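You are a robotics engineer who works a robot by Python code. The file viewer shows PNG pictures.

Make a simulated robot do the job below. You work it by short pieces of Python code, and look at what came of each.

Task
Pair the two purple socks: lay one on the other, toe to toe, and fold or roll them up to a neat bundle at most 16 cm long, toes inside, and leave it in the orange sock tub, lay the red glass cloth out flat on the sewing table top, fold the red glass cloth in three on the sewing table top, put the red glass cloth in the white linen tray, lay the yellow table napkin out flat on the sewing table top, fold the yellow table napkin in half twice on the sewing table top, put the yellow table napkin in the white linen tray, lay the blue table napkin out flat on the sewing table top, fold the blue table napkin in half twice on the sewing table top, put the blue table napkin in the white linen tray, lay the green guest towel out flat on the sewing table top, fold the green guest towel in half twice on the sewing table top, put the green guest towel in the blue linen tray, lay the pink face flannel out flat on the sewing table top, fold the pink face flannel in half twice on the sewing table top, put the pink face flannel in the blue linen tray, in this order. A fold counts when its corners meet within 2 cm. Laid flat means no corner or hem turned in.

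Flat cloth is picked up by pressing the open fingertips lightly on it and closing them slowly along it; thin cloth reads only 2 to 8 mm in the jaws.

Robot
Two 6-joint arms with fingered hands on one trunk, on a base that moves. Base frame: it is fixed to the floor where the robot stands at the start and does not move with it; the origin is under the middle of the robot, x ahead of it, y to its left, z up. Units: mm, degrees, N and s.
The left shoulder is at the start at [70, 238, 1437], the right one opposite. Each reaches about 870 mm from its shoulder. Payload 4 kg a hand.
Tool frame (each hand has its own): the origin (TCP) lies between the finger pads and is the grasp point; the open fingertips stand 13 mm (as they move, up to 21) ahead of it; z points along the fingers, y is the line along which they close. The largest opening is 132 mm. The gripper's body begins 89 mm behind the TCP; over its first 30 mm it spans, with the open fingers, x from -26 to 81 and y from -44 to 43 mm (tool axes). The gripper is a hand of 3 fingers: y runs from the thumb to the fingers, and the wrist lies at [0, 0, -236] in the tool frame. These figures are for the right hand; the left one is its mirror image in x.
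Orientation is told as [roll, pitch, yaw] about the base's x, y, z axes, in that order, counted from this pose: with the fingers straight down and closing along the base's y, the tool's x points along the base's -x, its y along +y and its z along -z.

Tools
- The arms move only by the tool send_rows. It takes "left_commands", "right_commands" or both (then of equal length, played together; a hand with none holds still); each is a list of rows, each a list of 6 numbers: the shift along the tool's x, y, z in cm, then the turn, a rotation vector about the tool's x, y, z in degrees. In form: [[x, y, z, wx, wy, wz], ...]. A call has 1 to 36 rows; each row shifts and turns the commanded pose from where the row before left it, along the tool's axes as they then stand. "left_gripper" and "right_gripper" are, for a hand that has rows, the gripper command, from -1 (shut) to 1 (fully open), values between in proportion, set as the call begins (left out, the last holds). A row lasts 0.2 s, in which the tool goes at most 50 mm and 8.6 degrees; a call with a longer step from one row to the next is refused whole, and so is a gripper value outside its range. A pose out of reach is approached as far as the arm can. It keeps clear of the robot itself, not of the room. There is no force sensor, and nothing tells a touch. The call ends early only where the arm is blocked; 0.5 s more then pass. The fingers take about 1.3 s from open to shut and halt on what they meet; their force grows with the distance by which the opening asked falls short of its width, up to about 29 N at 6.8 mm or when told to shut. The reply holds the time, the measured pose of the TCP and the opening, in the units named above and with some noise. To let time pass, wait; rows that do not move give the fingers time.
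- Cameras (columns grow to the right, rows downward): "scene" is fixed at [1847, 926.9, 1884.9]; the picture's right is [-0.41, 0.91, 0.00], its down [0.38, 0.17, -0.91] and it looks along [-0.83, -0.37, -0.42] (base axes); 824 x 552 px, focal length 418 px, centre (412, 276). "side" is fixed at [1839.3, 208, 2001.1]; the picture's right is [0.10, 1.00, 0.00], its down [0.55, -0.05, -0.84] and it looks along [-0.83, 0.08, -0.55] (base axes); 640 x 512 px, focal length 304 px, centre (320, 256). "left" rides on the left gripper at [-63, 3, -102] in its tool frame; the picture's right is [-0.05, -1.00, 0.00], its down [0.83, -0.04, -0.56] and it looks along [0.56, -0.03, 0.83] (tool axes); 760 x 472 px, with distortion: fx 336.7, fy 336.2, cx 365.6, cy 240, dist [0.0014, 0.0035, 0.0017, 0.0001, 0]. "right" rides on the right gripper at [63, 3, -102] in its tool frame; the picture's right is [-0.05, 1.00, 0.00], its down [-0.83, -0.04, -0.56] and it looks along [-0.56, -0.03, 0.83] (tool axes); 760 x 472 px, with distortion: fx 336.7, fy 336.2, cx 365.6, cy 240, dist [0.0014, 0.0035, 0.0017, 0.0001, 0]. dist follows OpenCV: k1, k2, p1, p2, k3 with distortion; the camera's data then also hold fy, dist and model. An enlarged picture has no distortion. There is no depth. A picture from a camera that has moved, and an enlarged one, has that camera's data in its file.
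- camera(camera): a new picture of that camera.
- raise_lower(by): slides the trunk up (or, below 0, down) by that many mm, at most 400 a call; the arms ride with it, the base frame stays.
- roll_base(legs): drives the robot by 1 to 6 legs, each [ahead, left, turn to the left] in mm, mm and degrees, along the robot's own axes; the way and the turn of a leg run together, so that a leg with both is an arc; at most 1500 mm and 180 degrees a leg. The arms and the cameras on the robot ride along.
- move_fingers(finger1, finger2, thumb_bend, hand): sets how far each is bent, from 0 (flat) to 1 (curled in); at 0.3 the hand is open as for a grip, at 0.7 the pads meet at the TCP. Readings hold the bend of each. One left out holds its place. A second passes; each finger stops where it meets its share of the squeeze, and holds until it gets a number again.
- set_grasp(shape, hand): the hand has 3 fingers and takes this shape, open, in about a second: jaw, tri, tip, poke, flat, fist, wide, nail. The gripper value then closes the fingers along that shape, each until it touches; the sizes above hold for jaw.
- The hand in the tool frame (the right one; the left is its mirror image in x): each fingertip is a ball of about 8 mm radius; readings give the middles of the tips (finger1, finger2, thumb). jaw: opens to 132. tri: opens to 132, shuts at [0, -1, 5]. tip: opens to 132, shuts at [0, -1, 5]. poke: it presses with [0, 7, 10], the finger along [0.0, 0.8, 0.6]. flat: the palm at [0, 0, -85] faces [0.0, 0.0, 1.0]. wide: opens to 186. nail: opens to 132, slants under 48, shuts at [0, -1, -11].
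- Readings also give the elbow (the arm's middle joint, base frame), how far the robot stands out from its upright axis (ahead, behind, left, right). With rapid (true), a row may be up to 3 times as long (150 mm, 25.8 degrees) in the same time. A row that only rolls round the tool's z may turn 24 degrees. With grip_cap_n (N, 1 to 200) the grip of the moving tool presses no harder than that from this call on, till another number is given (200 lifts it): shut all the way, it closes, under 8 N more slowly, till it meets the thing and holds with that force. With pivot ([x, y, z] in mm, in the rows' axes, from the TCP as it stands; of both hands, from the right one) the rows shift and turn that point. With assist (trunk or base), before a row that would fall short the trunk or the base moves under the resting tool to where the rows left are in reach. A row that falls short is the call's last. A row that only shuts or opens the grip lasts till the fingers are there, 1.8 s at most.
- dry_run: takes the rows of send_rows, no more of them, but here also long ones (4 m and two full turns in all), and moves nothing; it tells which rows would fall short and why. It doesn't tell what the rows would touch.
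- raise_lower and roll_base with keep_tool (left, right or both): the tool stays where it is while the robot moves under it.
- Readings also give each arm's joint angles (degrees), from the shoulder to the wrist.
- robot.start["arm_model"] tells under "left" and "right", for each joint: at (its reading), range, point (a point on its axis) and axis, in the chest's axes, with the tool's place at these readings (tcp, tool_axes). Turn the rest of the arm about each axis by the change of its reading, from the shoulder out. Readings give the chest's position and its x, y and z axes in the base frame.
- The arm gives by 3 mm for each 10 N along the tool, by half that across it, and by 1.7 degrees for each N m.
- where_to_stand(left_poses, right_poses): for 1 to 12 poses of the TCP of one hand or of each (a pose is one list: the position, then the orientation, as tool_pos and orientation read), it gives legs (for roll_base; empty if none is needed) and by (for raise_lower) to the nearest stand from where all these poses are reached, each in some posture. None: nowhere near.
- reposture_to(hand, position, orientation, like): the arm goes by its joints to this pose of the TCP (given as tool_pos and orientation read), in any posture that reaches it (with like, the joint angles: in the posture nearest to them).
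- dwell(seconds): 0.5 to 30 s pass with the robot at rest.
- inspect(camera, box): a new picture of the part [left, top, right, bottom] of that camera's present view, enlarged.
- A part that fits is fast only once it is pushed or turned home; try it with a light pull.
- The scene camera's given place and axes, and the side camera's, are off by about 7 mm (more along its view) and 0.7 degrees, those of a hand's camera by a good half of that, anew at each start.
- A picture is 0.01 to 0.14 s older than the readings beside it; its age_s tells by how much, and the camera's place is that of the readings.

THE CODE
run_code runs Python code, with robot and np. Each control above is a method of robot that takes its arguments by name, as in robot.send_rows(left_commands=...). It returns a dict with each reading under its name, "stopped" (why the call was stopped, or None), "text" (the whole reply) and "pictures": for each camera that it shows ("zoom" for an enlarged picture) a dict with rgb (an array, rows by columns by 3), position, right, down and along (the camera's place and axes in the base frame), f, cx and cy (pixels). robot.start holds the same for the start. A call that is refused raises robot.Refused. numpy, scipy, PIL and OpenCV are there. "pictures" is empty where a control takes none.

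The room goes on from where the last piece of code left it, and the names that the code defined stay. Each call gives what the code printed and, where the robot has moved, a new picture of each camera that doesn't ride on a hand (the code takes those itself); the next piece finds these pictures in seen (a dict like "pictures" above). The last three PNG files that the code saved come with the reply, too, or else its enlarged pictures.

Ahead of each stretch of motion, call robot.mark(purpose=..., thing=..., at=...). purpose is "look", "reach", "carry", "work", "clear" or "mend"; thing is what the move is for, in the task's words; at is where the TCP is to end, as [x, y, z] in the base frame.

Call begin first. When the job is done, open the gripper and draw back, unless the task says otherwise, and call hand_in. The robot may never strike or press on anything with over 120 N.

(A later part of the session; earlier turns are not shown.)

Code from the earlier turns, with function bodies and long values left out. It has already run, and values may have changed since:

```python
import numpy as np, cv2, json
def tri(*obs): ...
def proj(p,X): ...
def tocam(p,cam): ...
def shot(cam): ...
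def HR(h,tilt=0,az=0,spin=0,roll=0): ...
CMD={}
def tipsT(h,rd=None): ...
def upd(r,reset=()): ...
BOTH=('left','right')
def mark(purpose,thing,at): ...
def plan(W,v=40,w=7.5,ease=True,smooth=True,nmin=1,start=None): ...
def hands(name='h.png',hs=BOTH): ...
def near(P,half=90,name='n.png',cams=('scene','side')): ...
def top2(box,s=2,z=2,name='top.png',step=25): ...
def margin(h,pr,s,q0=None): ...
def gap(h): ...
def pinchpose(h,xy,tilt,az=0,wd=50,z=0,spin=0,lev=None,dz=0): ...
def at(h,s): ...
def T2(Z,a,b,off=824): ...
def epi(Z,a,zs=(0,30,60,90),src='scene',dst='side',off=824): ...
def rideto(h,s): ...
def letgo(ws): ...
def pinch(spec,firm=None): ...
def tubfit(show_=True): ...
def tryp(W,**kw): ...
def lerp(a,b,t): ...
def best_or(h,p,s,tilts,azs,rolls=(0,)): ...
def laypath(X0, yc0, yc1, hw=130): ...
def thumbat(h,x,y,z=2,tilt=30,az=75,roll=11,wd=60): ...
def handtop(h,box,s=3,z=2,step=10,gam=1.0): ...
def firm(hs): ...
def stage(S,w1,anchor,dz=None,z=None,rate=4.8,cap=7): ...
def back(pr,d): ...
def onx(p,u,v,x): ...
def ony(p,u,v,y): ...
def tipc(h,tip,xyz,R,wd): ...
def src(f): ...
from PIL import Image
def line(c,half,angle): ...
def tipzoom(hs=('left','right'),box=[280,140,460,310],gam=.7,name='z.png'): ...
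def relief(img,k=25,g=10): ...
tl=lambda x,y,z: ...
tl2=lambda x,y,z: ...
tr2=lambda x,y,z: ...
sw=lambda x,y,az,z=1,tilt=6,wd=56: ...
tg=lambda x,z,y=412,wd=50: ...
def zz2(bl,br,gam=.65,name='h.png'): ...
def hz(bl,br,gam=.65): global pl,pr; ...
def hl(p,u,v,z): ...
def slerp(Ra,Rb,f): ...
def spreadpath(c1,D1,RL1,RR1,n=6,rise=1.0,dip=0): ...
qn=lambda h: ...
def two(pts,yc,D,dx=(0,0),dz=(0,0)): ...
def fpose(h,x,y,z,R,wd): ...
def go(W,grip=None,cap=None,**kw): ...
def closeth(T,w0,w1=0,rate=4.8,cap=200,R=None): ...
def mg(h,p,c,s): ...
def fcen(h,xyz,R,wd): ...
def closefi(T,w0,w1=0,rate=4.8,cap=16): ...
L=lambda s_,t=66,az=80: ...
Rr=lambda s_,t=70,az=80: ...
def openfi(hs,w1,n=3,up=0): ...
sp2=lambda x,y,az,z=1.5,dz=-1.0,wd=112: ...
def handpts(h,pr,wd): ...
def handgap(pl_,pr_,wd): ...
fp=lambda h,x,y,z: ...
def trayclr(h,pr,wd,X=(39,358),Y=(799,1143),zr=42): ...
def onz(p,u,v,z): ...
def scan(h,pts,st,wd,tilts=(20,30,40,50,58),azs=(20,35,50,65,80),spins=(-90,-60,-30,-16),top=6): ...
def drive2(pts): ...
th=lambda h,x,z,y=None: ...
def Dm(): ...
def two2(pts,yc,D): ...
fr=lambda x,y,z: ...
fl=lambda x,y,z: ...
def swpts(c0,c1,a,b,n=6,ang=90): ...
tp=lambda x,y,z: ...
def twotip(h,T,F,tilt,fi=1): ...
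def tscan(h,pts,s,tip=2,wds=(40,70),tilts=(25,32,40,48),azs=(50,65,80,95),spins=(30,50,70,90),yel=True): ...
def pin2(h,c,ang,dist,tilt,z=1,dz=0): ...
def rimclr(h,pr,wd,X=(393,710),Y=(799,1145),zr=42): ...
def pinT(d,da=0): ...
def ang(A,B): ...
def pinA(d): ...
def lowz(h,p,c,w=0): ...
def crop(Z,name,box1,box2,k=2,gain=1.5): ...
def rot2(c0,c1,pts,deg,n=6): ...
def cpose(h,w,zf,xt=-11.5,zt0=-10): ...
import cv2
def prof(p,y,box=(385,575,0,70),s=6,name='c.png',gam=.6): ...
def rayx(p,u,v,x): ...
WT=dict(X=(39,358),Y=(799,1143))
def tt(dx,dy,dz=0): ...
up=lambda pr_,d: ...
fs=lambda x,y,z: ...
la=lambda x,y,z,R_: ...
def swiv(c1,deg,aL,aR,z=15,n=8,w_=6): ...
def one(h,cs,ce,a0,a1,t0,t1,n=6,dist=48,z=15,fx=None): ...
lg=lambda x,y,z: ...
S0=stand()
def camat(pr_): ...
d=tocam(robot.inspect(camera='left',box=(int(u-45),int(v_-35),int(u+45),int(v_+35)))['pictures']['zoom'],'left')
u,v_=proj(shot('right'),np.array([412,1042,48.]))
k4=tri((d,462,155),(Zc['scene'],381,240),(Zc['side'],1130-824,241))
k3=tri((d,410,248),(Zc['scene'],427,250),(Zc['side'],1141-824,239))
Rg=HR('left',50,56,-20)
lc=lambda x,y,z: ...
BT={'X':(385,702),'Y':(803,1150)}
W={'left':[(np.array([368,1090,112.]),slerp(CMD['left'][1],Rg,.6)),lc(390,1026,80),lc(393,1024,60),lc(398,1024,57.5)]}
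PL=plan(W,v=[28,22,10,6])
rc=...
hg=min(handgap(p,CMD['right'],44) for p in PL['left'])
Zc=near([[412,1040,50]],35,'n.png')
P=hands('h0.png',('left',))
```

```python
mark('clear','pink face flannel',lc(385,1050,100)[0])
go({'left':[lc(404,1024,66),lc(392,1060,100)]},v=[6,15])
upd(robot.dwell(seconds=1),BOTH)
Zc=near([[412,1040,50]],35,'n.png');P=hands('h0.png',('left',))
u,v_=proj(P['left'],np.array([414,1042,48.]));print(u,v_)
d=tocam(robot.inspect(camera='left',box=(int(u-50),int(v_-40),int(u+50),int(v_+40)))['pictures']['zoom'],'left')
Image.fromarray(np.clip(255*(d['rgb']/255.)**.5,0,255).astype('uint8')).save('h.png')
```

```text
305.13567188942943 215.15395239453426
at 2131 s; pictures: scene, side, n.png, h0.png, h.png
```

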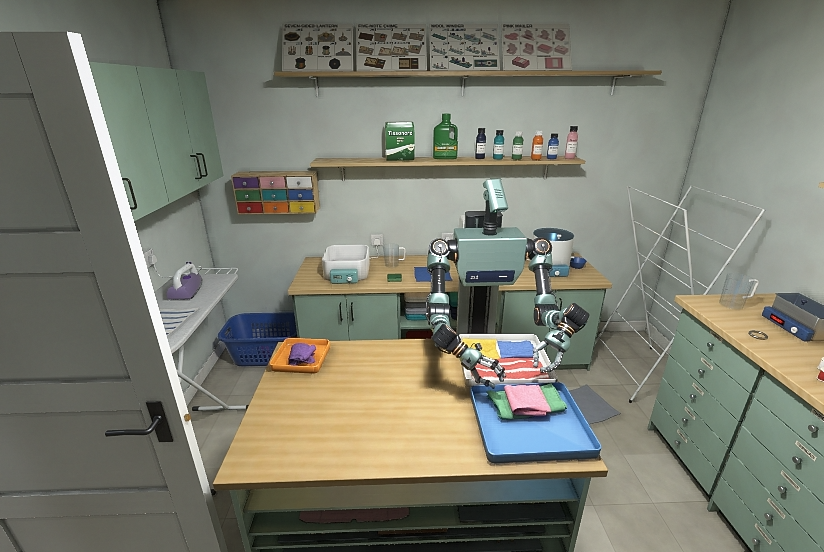

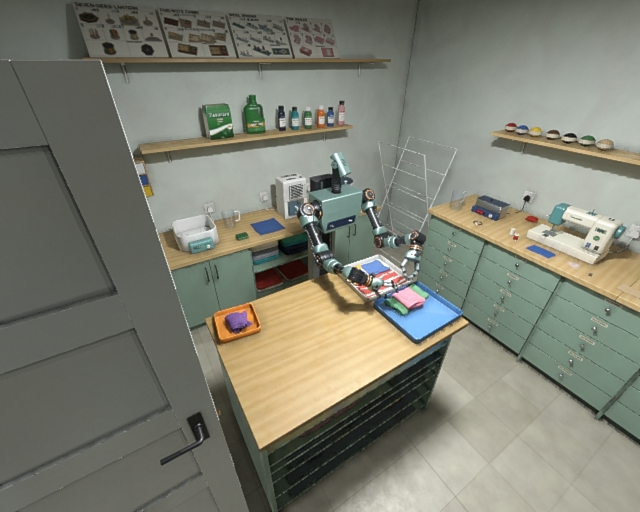

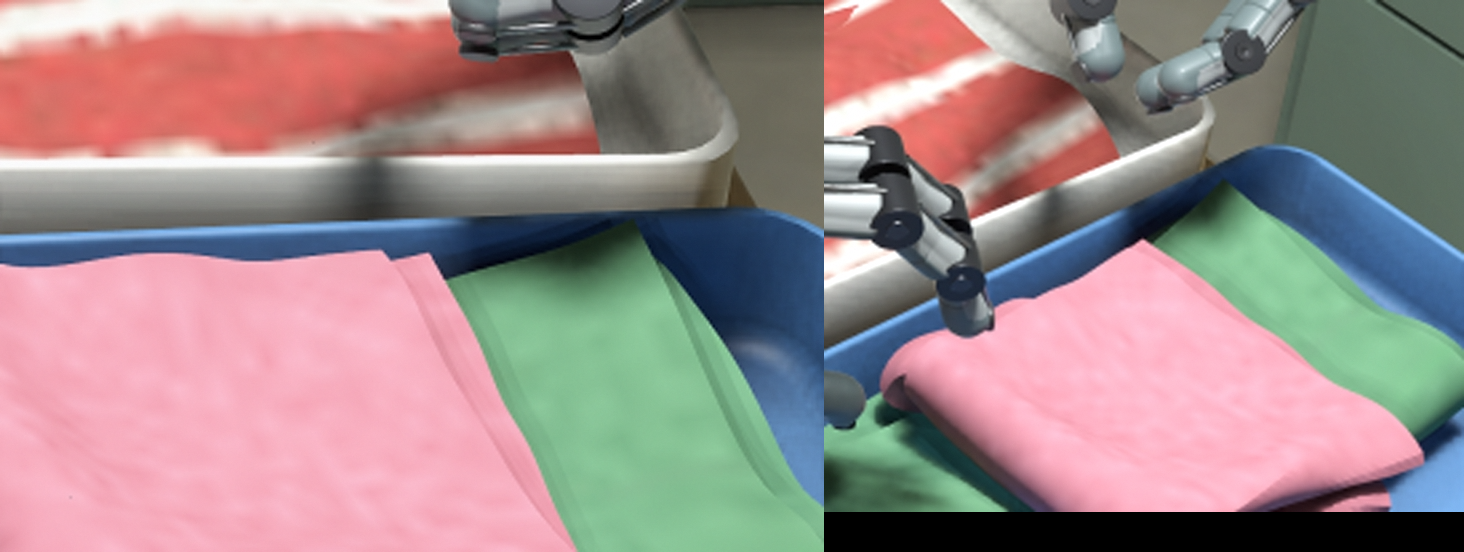

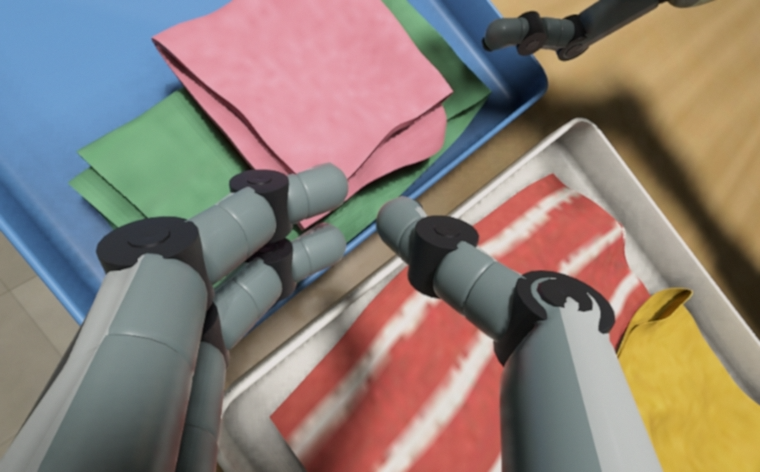

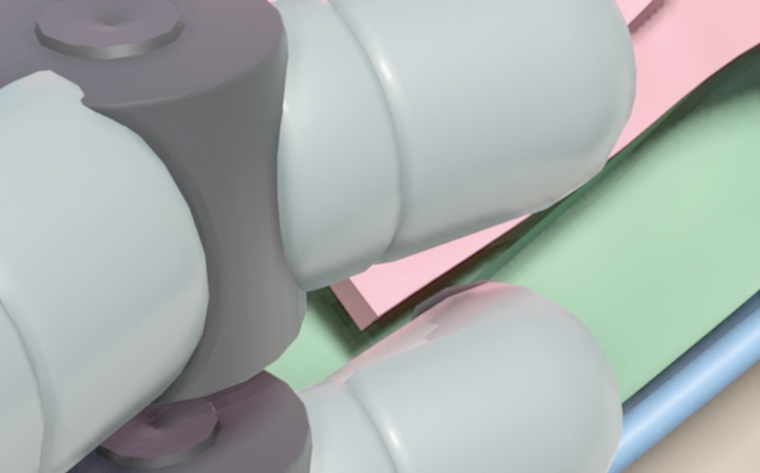

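```python
print(T2(Zc,(383,250),(1134,246)),T2(Zc,(429,253),(1142,240)))
W={'left':[(np.array([340,1085,165.]),HR('left',52,58,-8)),(np.array([235,1125,215.]),HR('left',55,60,5))],'right':[(np.array([380,880,170.]),HR('right',57,60,55)),(np.array([235,830,215.]),HR('right',55,60,15))]}
mark('clear','the finished laundry',W['left'][-1][0])
go(W,grip={'left':110,'right':110},v=35)
upd(robot.dwell(seconds=1),BOTH)
P=hands('h0.png');top2((0,770,400,1180),2.2,12,'t.png',25);Z=near([[60,60,20],[240,240,20]],40,'n.png')
```

```text
(array([ 413.3, 1033.5,   57.7]), [0.2, 0.2]) (array([ 405.4, 1047.3,   49.6]), [0.6, 0.6])
at 2134 s; pictures: scene, side, h0.png, n.png
```

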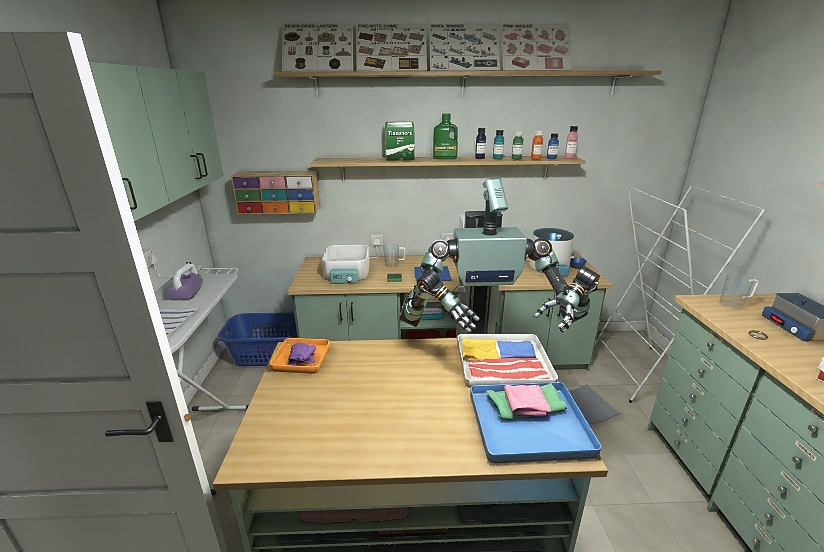

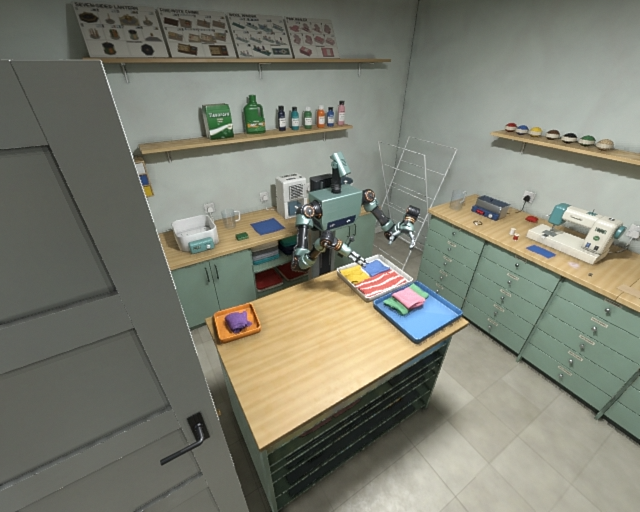

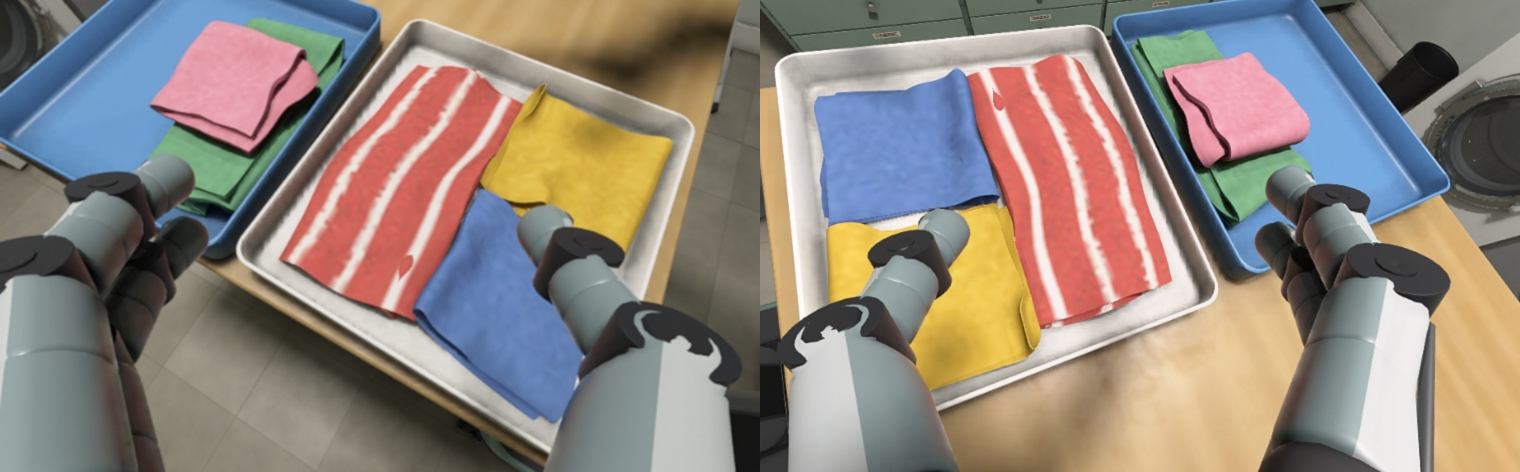

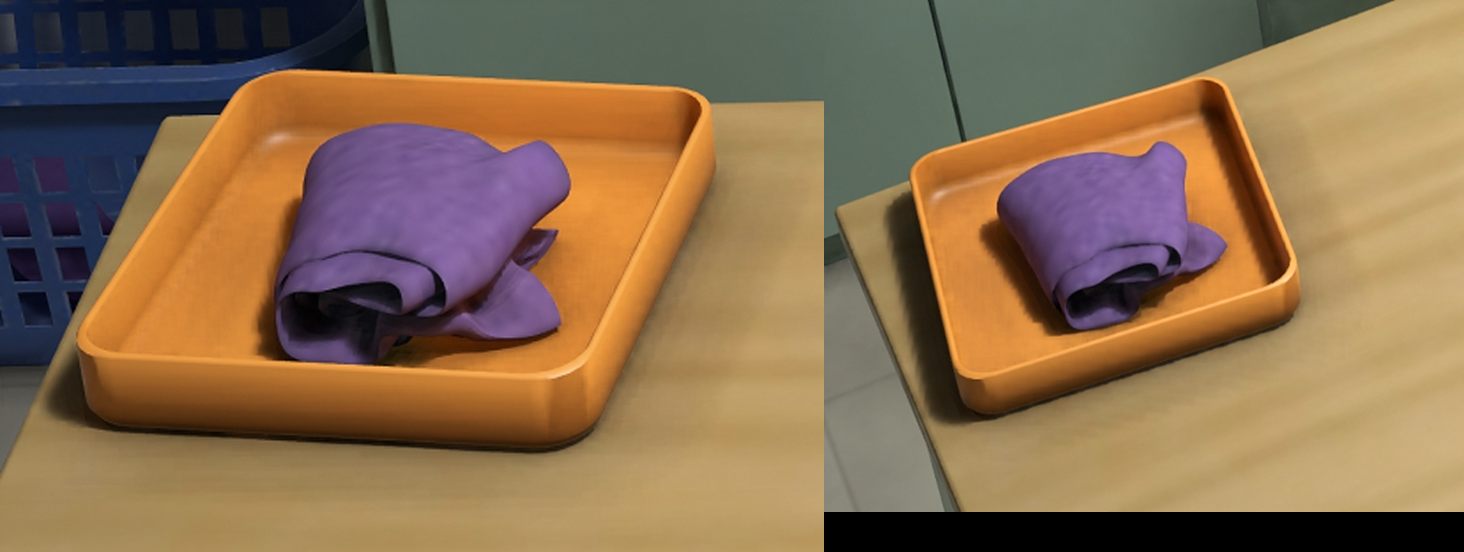

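```python
s0=robot.start['pictures']['scene']['rgb'];s1=robot.camera(camera='scene')['pictures']['scene']['rgb']
crop=lambda im:cv2.resize(im[315:500,200:620],None,fx=2.2,fy=2.2,interpolation=cv2.INTER_CUBIC)
Image.fromarray(np.vstack([crop(s0),crop(s1)])).save('cmp.png')
Z=near([[45,810,10],[350,1135,10]],15,'n.png')
hz((400,60,700,440),(30,50,300,400),.8)
```

```text
at 2134 s; pictures: cmp.png, n.png, h.png
```

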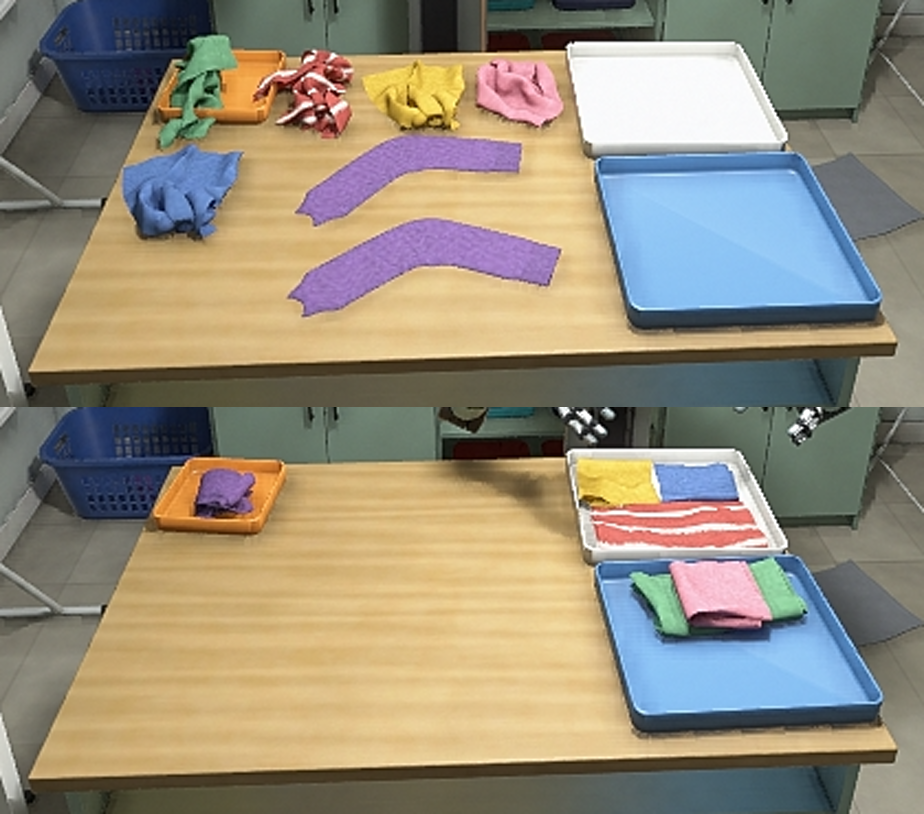

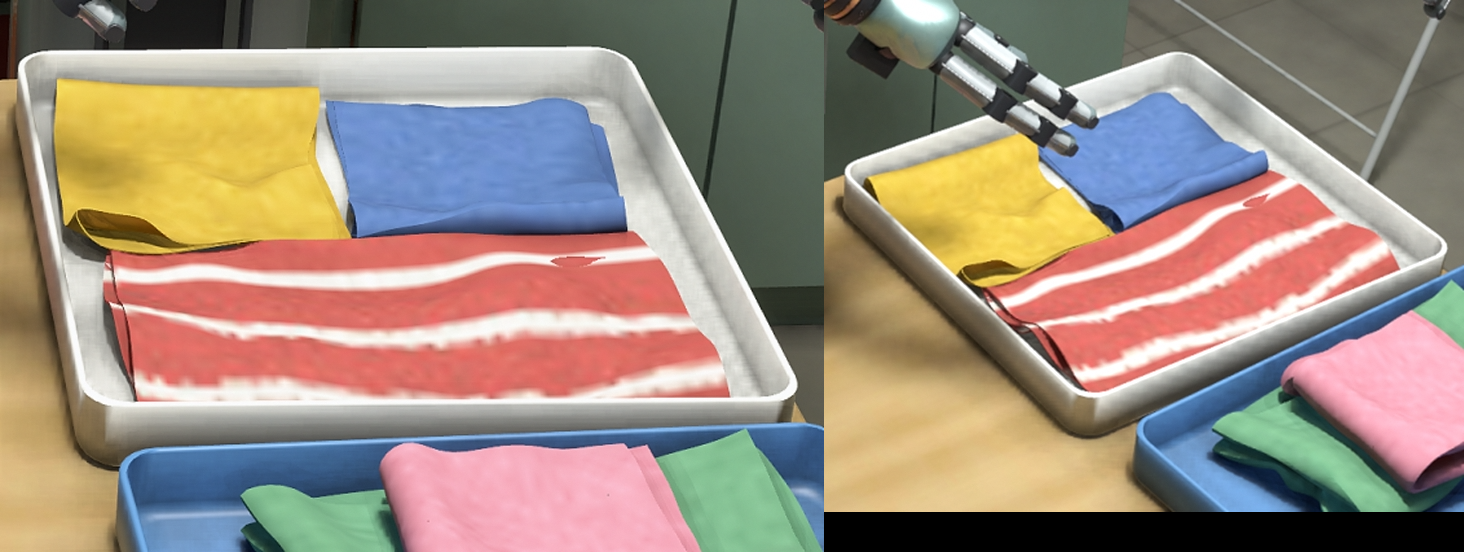

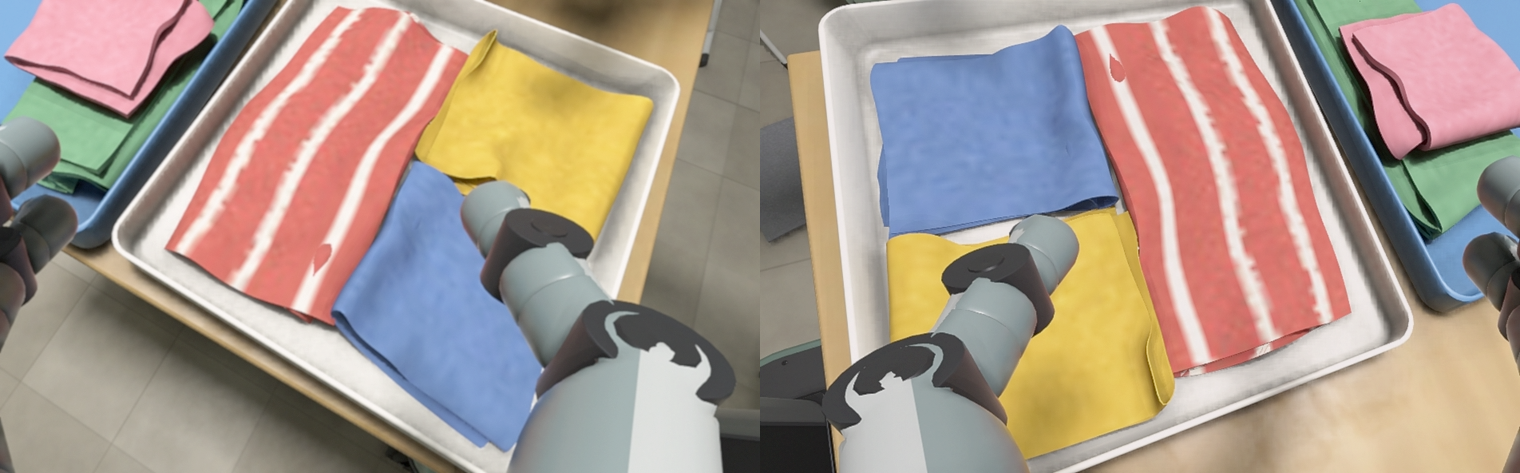

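Request:
hand_in()

```text
Handed in.
```

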